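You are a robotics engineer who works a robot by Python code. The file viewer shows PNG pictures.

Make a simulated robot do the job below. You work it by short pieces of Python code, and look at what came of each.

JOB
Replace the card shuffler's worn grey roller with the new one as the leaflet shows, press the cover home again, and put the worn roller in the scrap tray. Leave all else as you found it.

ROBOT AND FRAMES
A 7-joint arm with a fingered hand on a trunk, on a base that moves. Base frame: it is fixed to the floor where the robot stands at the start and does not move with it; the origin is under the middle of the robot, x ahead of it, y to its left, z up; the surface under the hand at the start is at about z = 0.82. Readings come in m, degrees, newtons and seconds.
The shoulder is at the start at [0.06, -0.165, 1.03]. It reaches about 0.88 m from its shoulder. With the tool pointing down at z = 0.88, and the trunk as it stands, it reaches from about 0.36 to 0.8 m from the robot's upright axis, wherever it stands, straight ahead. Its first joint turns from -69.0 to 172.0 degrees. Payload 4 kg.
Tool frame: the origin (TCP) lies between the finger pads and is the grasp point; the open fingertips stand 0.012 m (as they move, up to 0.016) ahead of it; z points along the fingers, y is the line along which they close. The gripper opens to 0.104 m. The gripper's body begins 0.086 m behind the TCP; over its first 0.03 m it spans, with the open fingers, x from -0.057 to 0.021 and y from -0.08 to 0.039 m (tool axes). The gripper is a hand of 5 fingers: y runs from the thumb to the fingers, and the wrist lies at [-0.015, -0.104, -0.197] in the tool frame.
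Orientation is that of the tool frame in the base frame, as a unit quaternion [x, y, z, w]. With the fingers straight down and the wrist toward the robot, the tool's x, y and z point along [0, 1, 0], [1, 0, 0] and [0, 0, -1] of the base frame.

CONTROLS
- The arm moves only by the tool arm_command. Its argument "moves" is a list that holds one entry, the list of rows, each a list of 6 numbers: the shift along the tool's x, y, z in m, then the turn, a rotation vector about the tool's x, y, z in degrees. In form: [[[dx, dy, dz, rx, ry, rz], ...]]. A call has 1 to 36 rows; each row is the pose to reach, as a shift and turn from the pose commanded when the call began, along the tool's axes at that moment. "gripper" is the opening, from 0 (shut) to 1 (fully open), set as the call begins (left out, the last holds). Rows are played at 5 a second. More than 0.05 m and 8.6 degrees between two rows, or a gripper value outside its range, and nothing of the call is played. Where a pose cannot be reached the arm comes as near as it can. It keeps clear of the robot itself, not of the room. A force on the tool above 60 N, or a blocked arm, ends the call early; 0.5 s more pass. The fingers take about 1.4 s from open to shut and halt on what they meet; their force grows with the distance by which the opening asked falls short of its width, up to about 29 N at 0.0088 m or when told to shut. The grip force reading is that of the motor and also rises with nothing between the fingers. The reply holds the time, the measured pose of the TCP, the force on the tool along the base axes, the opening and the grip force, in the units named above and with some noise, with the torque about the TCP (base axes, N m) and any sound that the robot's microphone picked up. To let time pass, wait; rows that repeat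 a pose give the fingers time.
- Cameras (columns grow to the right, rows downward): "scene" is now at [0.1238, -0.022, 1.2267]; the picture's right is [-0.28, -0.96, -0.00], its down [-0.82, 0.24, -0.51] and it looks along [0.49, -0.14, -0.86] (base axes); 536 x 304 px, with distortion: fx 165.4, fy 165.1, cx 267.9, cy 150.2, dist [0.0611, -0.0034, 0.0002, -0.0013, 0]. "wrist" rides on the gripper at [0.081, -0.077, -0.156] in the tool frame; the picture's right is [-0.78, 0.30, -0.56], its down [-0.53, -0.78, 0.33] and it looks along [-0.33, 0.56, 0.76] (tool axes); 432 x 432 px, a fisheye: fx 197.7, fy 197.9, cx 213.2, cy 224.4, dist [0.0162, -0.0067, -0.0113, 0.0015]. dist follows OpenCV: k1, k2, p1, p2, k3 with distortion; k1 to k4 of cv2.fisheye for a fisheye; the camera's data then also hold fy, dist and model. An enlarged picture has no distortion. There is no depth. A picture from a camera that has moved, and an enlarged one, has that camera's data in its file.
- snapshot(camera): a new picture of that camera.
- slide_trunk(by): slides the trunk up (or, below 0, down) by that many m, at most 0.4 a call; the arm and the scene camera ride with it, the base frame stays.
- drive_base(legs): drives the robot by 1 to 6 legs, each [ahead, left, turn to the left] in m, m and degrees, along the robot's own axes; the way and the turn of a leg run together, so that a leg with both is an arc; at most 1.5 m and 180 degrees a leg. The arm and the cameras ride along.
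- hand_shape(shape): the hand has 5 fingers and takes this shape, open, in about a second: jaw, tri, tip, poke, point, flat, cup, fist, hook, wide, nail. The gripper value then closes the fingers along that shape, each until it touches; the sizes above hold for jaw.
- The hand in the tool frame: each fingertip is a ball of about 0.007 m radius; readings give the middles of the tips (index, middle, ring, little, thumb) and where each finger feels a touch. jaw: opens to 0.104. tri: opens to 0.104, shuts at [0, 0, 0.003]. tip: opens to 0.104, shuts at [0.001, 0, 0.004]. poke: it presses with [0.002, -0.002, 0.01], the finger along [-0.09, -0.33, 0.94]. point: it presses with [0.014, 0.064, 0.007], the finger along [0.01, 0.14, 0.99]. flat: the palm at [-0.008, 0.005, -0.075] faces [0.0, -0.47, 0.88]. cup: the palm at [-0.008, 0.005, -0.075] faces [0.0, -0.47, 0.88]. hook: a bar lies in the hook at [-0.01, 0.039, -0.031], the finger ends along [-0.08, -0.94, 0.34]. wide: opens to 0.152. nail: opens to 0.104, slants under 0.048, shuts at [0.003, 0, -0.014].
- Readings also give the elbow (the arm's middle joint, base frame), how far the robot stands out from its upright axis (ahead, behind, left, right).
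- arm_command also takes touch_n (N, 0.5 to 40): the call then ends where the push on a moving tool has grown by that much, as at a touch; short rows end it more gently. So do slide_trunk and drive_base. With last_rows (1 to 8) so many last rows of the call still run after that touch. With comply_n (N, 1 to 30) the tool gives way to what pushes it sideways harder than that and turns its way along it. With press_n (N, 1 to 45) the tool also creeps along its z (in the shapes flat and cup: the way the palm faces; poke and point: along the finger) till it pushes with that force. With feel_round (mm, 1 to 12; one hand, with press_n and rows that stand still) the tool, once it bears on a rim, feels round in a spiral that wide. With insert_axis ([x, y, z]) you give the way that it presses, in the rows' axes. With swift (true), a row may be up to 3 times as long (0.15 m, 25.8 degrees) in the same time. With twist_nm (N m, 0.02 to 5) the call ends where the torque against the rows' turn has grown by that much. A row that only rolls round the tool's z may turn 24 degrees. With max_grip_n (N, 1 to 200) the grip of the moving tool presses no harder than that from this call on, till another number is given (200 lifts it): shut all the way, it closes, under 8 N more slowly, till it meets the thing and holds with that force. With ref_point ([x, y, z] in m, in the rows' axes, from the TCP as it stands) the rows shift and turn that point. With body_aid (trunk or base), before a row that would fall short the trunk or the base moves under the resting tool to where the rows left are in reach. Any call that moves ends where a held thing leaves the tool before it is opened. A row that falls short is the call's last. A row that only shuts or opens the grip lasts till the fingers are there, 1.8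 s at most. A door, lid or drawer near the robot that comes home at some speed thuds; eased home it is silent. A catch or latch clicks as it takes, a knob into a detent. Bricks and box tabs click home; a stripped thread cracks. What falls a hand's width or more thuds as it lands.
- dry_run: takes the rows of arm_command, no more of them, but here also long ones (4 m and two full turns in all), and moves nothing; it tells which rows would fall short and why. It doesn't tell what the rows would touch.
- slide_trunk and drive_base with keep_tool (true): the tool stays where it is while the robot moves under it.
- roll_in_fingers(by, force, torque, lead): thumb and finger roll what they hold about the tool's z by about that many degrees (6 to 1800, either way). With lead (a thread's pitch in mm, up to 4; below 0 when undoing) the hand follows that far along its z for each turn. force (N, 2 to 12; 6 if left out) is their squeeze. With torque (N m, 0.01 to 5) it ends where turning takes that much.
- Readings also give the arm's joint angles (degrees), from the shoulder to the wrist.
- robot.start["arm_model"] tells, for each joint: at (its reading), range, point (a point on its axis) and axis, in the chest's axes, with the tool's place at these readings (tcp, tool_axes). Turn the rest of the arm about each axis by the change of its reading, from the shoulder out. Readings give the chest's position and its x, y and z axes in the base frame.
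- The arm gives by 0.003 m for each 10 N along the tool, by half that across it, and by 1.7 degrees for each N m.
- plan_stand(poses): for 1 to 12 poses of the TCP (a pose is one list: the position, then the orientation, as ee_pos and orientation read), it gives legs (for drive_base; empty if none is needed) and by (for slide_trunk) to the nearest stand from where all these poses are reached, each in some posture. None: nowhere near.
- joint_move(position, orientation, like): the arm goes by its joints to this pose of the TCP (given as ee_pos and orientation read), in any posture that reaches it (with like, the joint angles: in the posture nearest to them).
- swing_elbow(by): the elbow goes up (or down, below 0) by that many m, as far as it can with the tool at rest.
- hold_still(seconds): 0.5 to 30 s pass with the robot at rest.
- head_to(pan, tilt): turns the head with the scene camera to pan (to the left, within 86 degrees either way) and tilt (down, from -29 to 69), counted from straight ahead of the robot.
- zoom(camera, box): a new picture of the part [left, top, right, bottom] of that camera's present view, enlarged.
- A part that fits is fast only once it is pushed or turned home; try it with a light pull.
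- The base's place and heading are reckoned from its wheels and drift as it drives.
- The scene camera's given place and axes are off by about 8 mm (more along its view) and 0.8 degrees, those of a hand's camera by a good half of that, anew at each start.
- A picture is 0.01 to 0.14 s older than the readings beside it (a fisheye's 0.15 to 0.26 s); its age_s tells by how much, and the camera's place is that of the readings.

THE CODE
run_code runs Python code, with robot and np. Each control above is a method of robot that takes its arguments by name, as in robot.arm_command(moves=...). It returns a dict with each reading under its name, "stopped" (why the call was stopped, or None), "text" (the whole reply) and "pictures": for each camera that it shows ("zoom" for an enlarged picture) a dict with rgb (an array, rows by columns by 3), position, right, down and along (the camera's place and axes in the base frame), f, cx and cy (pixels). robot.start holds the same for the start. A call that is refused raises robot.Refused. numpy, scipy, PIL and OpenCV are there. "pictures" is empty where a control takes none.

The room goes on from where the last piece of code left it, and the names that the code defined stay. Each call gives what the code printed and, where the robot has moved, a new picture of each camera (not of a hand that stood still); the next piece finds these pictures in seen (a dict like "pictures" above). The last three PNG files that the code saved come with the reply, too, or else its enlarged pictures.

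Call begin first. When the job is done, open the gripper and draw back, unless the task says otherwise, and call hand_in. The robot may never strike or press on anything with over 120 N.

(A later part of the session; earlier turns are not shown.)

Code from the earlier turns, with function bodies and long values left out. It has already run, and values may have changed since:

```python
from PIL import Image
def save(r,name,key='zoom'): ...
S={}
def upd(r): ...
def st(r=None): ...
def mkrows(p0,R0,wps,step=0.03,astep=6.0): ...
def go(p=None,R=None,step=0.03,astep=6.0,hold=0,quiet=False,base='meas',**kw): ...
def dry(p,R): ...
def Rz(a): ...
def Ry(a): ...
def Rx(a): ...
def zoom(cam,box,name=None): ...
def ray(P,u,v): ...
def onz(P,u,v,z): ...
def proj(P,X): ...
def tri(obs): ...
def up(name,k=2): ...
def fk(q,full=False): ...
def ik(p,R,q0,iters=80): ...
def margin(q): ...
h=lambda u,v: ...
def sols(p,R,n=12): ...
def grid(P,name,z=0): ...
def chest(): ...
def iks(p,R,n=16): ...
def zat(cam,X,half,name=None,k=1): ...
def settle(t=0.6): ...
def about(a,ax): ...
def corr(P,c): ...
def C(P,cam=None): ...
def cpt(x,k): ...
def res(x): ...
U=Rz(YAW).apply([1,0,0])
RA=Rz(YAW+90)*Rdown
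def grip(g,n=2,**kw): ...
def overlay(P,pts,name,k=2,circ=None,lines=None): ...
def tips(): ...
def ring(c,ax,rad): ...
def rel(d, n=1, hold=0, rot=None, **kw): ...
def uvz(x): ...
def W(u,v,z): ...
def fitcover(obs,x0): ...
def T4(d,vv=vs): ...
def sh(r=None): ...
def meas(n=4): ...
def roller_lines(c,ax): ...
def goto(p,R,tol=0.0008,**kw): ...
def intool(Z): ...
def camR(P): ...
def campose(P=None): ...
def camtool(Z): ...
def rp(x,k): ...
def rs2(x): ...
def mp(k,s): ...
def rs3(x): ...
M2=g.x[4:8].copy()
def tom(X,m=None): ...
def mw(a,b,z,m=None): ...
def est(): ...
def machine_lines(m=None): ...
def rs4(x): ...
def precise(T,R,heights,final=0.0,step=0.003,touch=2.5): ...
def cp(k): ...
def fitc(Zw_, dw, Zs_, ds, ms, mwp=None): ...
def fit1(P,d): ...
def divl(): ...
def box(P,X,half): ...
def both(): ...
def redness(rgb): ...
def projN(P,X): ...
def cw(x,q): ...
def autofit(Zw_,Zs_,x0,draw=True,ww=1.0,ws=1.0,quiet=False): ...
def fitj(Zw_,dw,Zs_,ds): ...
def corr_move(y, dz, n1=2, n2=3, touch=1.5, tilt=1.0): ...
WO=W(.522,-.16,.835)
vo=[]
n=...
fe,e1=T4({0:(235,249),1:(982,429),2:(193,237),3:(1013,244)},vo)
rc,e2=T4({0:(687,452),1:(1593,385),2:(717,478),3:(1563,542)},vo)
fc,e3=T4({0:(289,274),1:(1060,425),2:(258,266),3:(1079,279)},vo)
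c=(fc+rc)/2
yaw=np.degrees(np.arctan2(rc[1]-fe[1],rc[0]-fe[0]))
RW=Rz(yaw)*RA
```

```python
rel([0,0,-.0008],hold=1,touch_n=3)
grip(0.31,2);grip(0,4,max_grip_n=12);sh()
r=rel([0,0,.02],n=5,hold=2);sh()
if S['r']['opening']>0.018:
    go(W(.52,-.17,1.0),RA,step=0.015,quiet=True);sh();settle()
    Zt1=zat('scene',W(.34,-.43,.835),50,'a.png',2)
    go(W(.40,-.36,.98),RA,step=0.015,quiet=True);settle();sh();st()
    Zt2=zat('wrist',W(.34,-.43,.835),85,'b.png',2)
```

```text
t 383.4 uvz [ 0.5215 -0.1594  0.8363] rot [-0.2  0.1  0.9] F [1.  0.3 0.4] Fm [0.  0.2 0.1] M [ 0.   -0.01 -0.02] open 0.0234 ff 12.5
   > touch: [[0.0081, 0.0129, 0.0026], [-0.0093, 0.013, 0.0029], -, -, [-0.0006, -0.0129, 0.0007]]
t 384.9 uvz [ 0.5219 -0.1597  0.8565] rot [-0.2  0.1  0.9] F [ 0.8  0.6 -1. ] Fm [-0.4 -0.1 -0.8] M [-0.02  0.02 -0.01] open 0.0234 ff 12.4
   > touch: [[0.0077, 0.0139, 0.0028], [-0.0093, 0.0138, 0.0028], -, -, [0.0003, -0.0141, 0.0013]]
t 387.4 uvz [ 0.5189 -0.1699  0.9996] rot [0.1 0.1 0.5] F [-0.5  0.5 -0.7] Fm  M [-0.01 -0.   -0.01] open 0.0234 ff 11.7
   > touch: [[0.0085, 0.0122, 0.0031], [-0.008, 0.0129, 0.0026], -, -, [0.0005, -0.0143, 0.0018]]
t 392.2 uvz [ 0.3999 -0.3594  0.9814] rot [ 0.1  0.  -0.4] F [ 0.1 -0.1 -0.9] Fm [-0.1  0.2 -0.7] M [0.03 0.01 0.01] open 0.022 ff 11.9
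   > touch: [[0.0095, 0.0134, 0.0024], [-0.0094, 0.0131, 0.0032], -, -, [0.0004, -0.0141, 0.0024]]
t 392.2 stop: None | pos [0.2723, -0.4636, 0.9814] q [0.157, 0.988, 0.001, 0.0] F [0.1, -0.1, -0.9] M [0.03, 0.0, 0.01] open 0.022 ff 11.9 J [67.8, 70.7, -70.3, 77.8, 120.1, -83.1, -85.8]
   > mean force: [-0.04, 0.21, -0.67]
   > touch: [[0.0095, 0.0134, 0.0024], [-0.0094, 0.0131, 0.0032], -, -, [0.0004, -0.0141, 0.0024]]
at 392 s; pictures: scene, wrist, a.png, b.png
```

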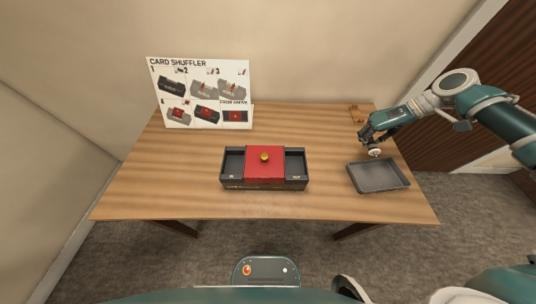

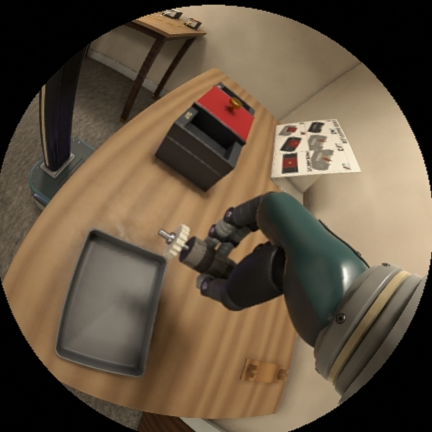

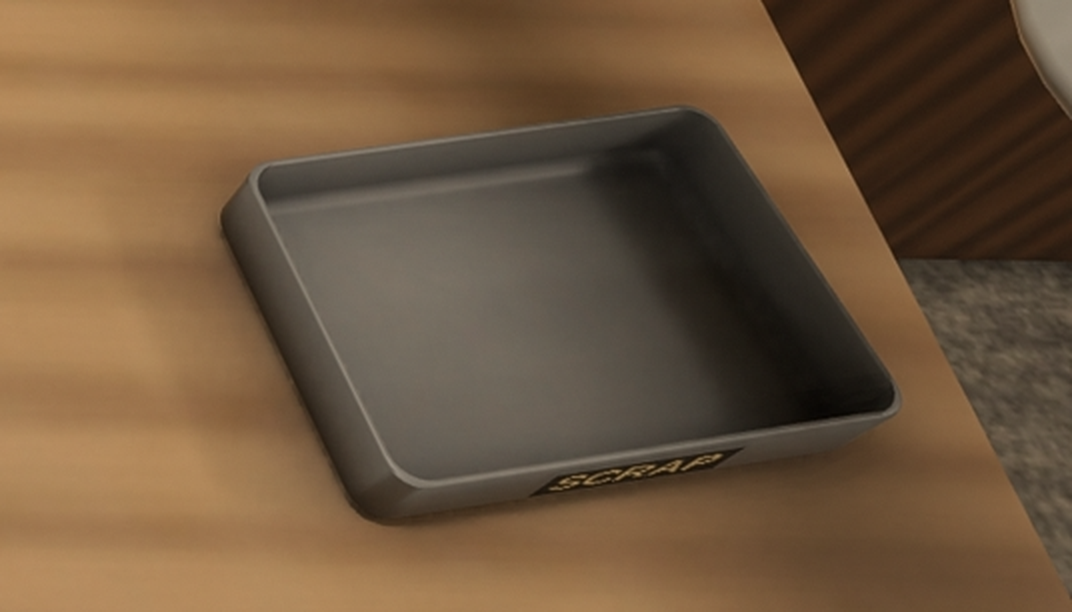

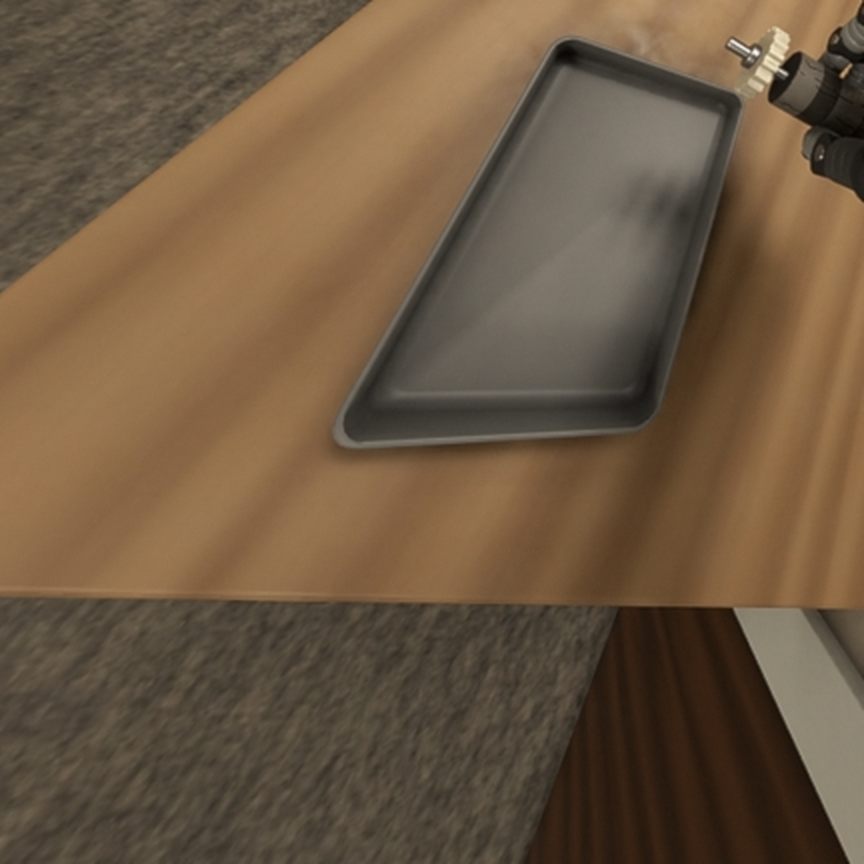

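```python
TC={}
for k,a,b in [('BL',(243,166),(745,95)),('BR',(703,103),(652,429)),('FR',(913,410),(322,449)),('FL',(402,490),(560,32))]:
    X,e=tri([(C(Zt1),*h(*a)),(C(Zt2),*h(*b))]);TC[k]=uvz(X);print(k,TC[k],e)
tc=np.mean(list(TC.values()),0);d1=(TC['BL']+TC['BR']-TC['FL']-TC['FR'])/2;d2=(TC['BL']+TC['FL']-TC['BR']-TC['FR'])/2
print(tc,np.linalg.norm(d1),np.linalg.norm(d2),np.degrees(np.arctan2(d1[1],d1[0])),np.degrees(np.arctan2(d2[1],d2[0])))
for yw in (8,-40,-55,-82):
    print(yw);dry(W(tc[0],tc[1],.86),Rz(yw)*RA)
```

```text
BL [ 0.3904 -0.3282  0.8525] [0.002, 0.002]
BR [ 0.4235 -0.5153  0.8489] [0.0025, 0.0025]
FR [ 0.2974 -0.5395  0.8454] [0.0022, 0.0022]
FL [ 0.2647 -0.3496  0.8503] [0.0023, 0.0023]
[ 0.344  -0.4331  0.8493] 0.12793238260400708 0.191380802962948 10.264630250091413 99.90136696770638
8
every row is in reach
fingertips at the last pose, as now bent (base frame): [[0.191, -0.499, 0.855], [0.208, -0.501, 0.855], [0.22, -0.525, 0.924], [0.232, -0.528, 0.929], [0.193, -0.536, 0.856]]
-40
every row is in reach
fingertips at the last pose, as now bent (base frame): [[0.206, -0.501, 0.855], [0.217, -0.515, 0.855], [0.206, -0.54, 0.924], [0.212, -0.551, 0.929], [0.181, -0.528, 0.856]]
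-55
every row is in reach
fingertips at the last pose, as now bent (base frame): [[0.21, -0.504, 0.855], [0.216, -0.521, 0.855], [0.2, -0.542, 0.924], [0.203, -0.554, 0.929], [0.178, -0.523, 0.856]]
-82
every row is in reach
fingertips at the last pose, as now bent (base frame): [[0.215, -0.511, 0.855], [0.213, -0.529, 0.855], [0.188, -0.541, 0.924], [0.185, -0.553, 0.929], [0.178, -0.514, 0.856]]
at 392 s; pictures: scene, wrist
```

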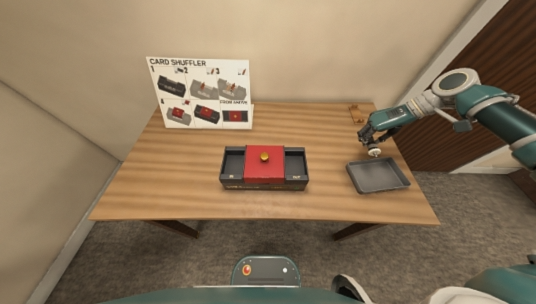

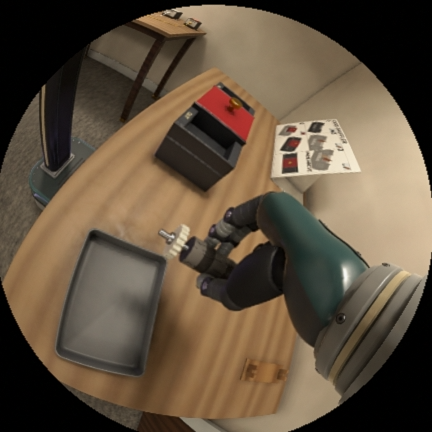

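```python
RT=Rz(-78)*RA
go(W(tc[0]+.002,tc[1],.96),RT,astep=4,step=0.015,quiet=True);sh();st()
go(W(tc[0]+.002,tc[1],.875),RT,step=0.01,quiet=True,hold=1);sh()
Za=zat('wrist',W(tc[0],tc[1],.84),100,'a.png',2)
r=rel([0,0,-.045],n=25,touch_n=2);sh();settle();sh()
Zb=zat('wrist',W(tc[0],tc[1],.835),100,'b.png',2)
```

```text
t 397.1 uvz [ 0.3453 -0.4341  0.9589] rot [ -0.2  -0.2 -77.7] F [-0.1 -0.4 -0.2] Fm  M [ 0.03 -0.01  0.05] open 0.0215 ff 11.9
   > touch: [[0.008, 0.0135, 0.0028], [-0.0095, 0.0125, 0.0032], -, -, [0.0001, -0.0149, 0.0024]]
t 397.1 stop: None | pos [0.1977, -0.5183, 0.9589] q [0.739, 0.673, -0.002, 0.001] F [-0.2, -0.4, -0.2] M [0.03, -0.02, 0.05] open 0.0215 ff 11.9 J [55.4, 98.6, -74.7, 108.4, 88.7, -33.5, -0.8]
   > touch: [[0.008, 0.0135, 0.0028], [-0.0095, 0.0125, 0.0032], -, -, [0.0001, -0.0149, 0.0024]]
   > joints allow a turn about the tool's z of: [160.0, -170.0]
t 399.4 uvz [ 0.3463 -0.4328  0.8755] rot [  0.   -0.2 -78. ] F [-0.1  0.1 -0.7] Fm  M [ 0.01  0.03 -0.02] open 0.0215 ff 11.9
   > touch: [[0.0076, 0.013, 0.0031], [-0.0092, 0.0131, 0.0033], -, -, [-0.0005, -0.0136, 0.0025]]
t 404.4 uvz [ 0.3457 -0.4327  0.8381] rot [  0.   -0.2 -78. ] F [ 0.3  1.5 -0.6] Fm  M [0.02 0.02 0.01] open 0.0222 ff 12.6
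   > touch: [[0.0088, 0.0122, 0.0025], [-0.009, 0.0124, 0.0026], -, -, [-0.0004, -0.0138, 0.0019]]
   > stopped in row 23: the force on the tool changed by as much as was asked; the commanded pose now lies on the row's line, as far along as the tool got
t 405.0 uvz [ 0.3459 -0.4326  0.8381] rot [  0.   -0.2 -78. ] F [ 0.5 -0.9 -0.9] Fm [-0.1  0.1 -0.8] M [ 0.02  0.01 -0.01] open 0.0223 ff 11.6
   > touch: [[0.0086, 0.013, 0.0028], [-0.0088, 0.0131, 0.0026], -, -, [0.0007, -0.0142, 0.0011]]
at 405 s; pictures: scene, wrist, a.png, b.png
```

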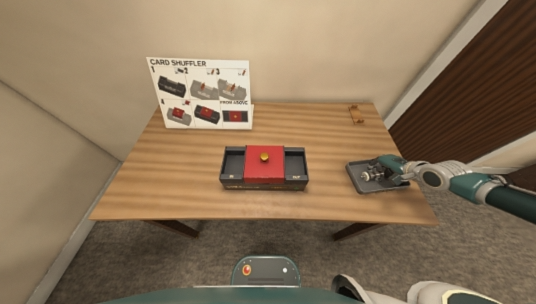

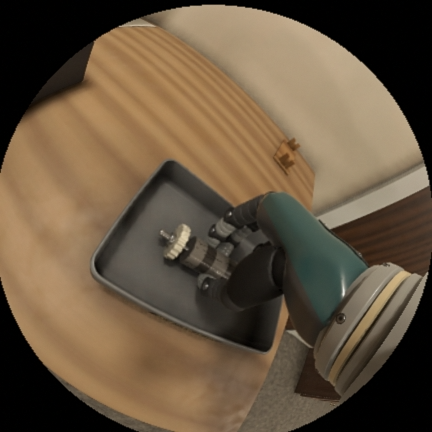

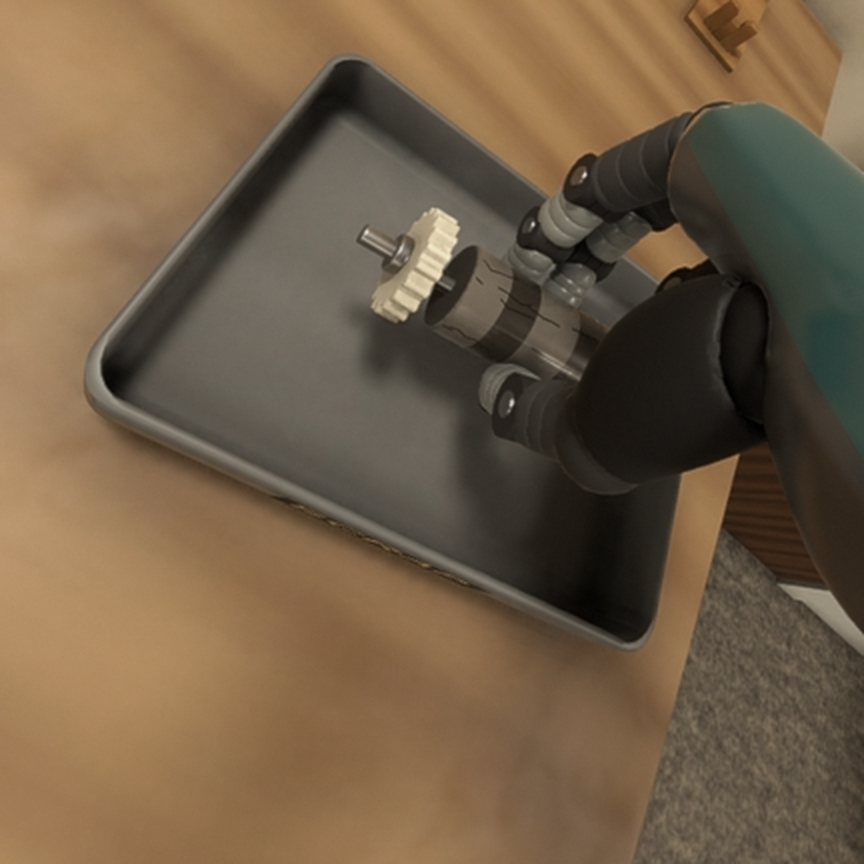

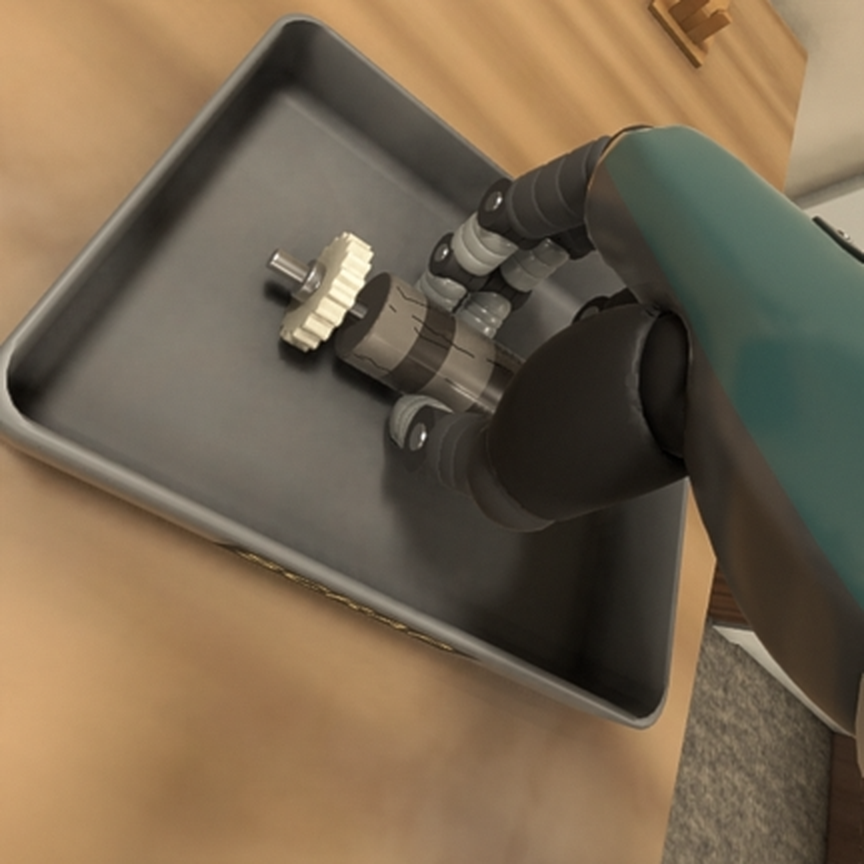

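```python
rel([0,0,-.0008],hold=2);sh()
grip(0.29,3);settle(1.0);grip(0.42,2);sh()
rel([0,0,.06],n=8)
go(W(.36,-.36,1.10),Rz(-40)*RA,quiet=True);grip(1.0,2);settle(2)
go(W(.42,-.22,1.20),Rz(-20)*RA,quiet=True);settle(2);sh()
Za=zat('scene',mw(0,0,.92),52,'a.png',2)
Zb=zat('scene',W(.34,-.43,.835),45,'b.png',2)
Zc=zoom('scene',[80,30,460,245],'c.png');up('c.png')
```

```text
t 405.7 uvz [ 0.346  -0.4327  0.8378] rot [  0.   -0.2 -78. ] F [-0.4  0.2  2. ] Fm [-0.3  0.3  0.9] M [ 0.03 -0.   -0.03] open 0.0225 ff 12.4
   > touch: [[0.0079, 0.0134, 0.0031], [-0.0088, 0.0124, 0.0029], -, -, [0.0, -0.0145, 0.001]]
t 409.4 uvz [ 0.346  -0.4324  0.8375] rot [  0.   -0.2 -78. ] F [ 0.3  0.5 -0.5] Fm [0.1 0.1 0.2] M [-0.03  0.01 -0.03] open 0.0433 ff 0.0
t 425.0 uvz [ 0.422  -0.2186  1.1989] rot [  0.    0.  -20.1] F [ 0.3  0.4 -0.2] Fm [ 0.1 -0.1 -0. ] M [0.01 0.   0.01] open 0.0981 ff 0.1
at 427 s; pictures: scene, wrist, a.png, b.png, c.png
```

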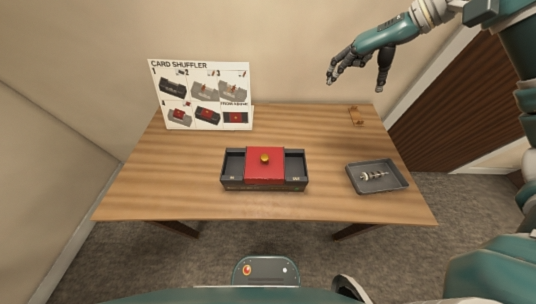

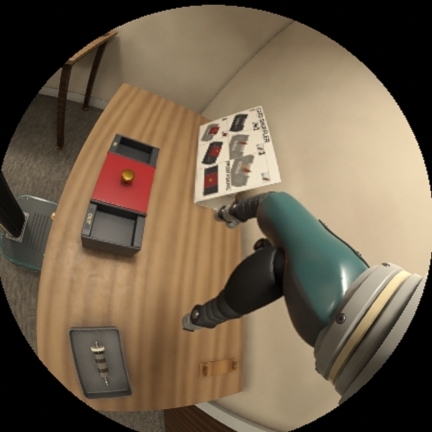

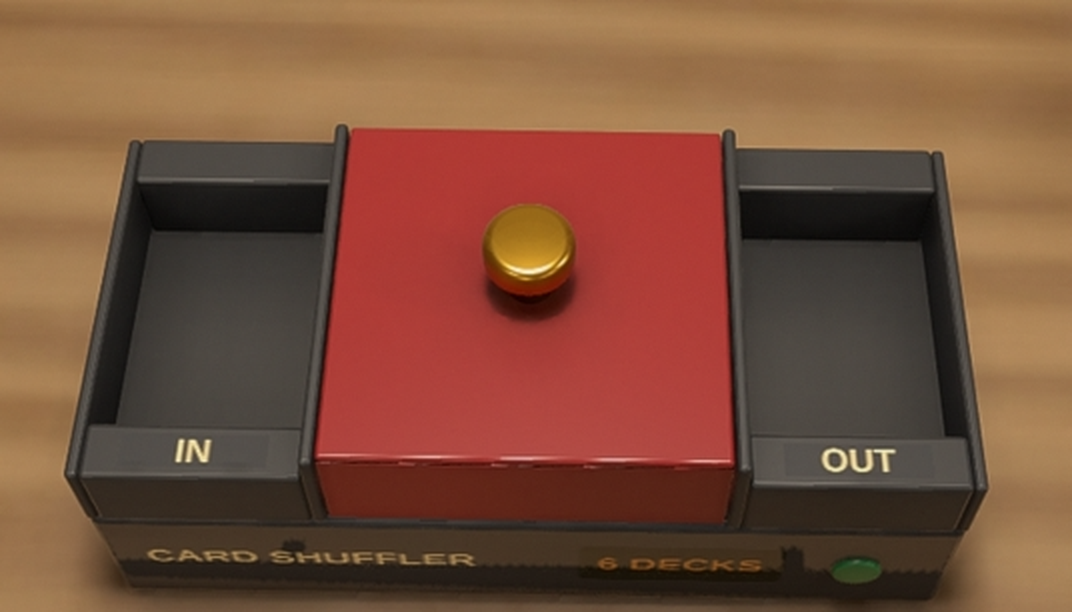

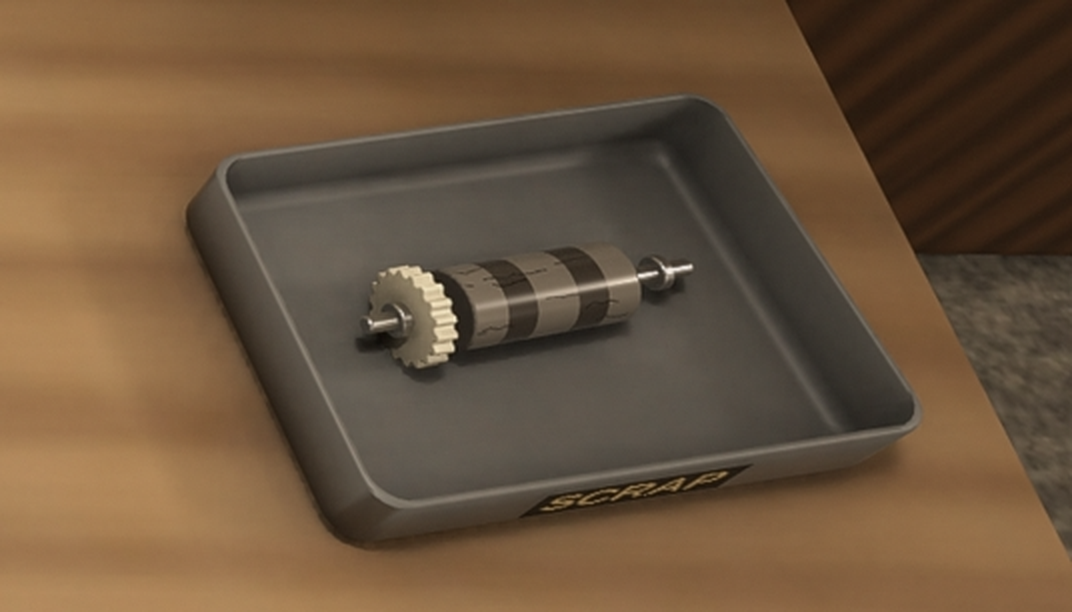

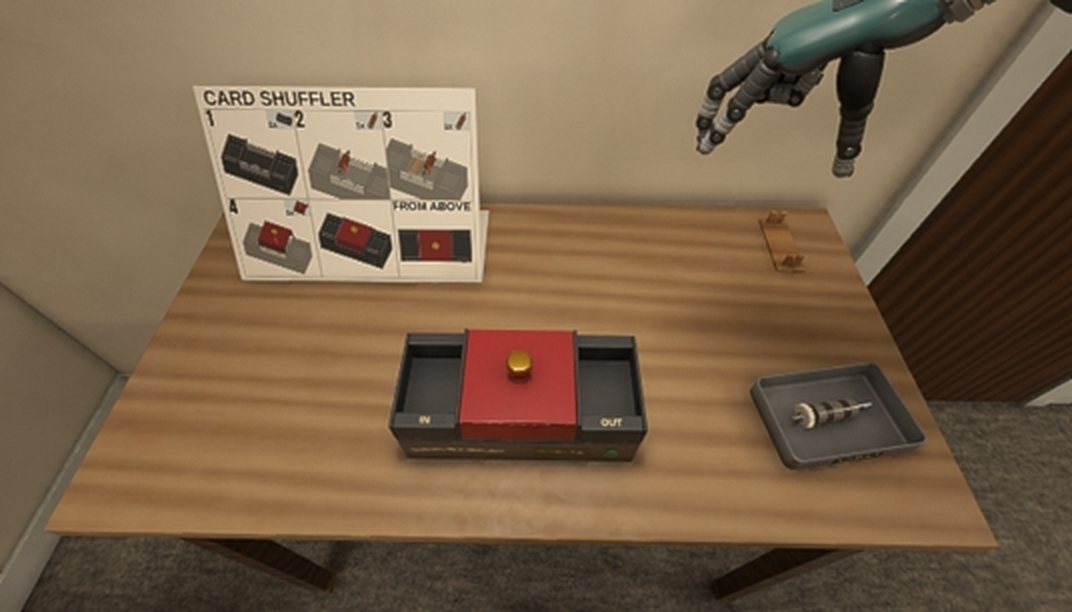

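Request:
hand_in()

```text
Handed in.
```

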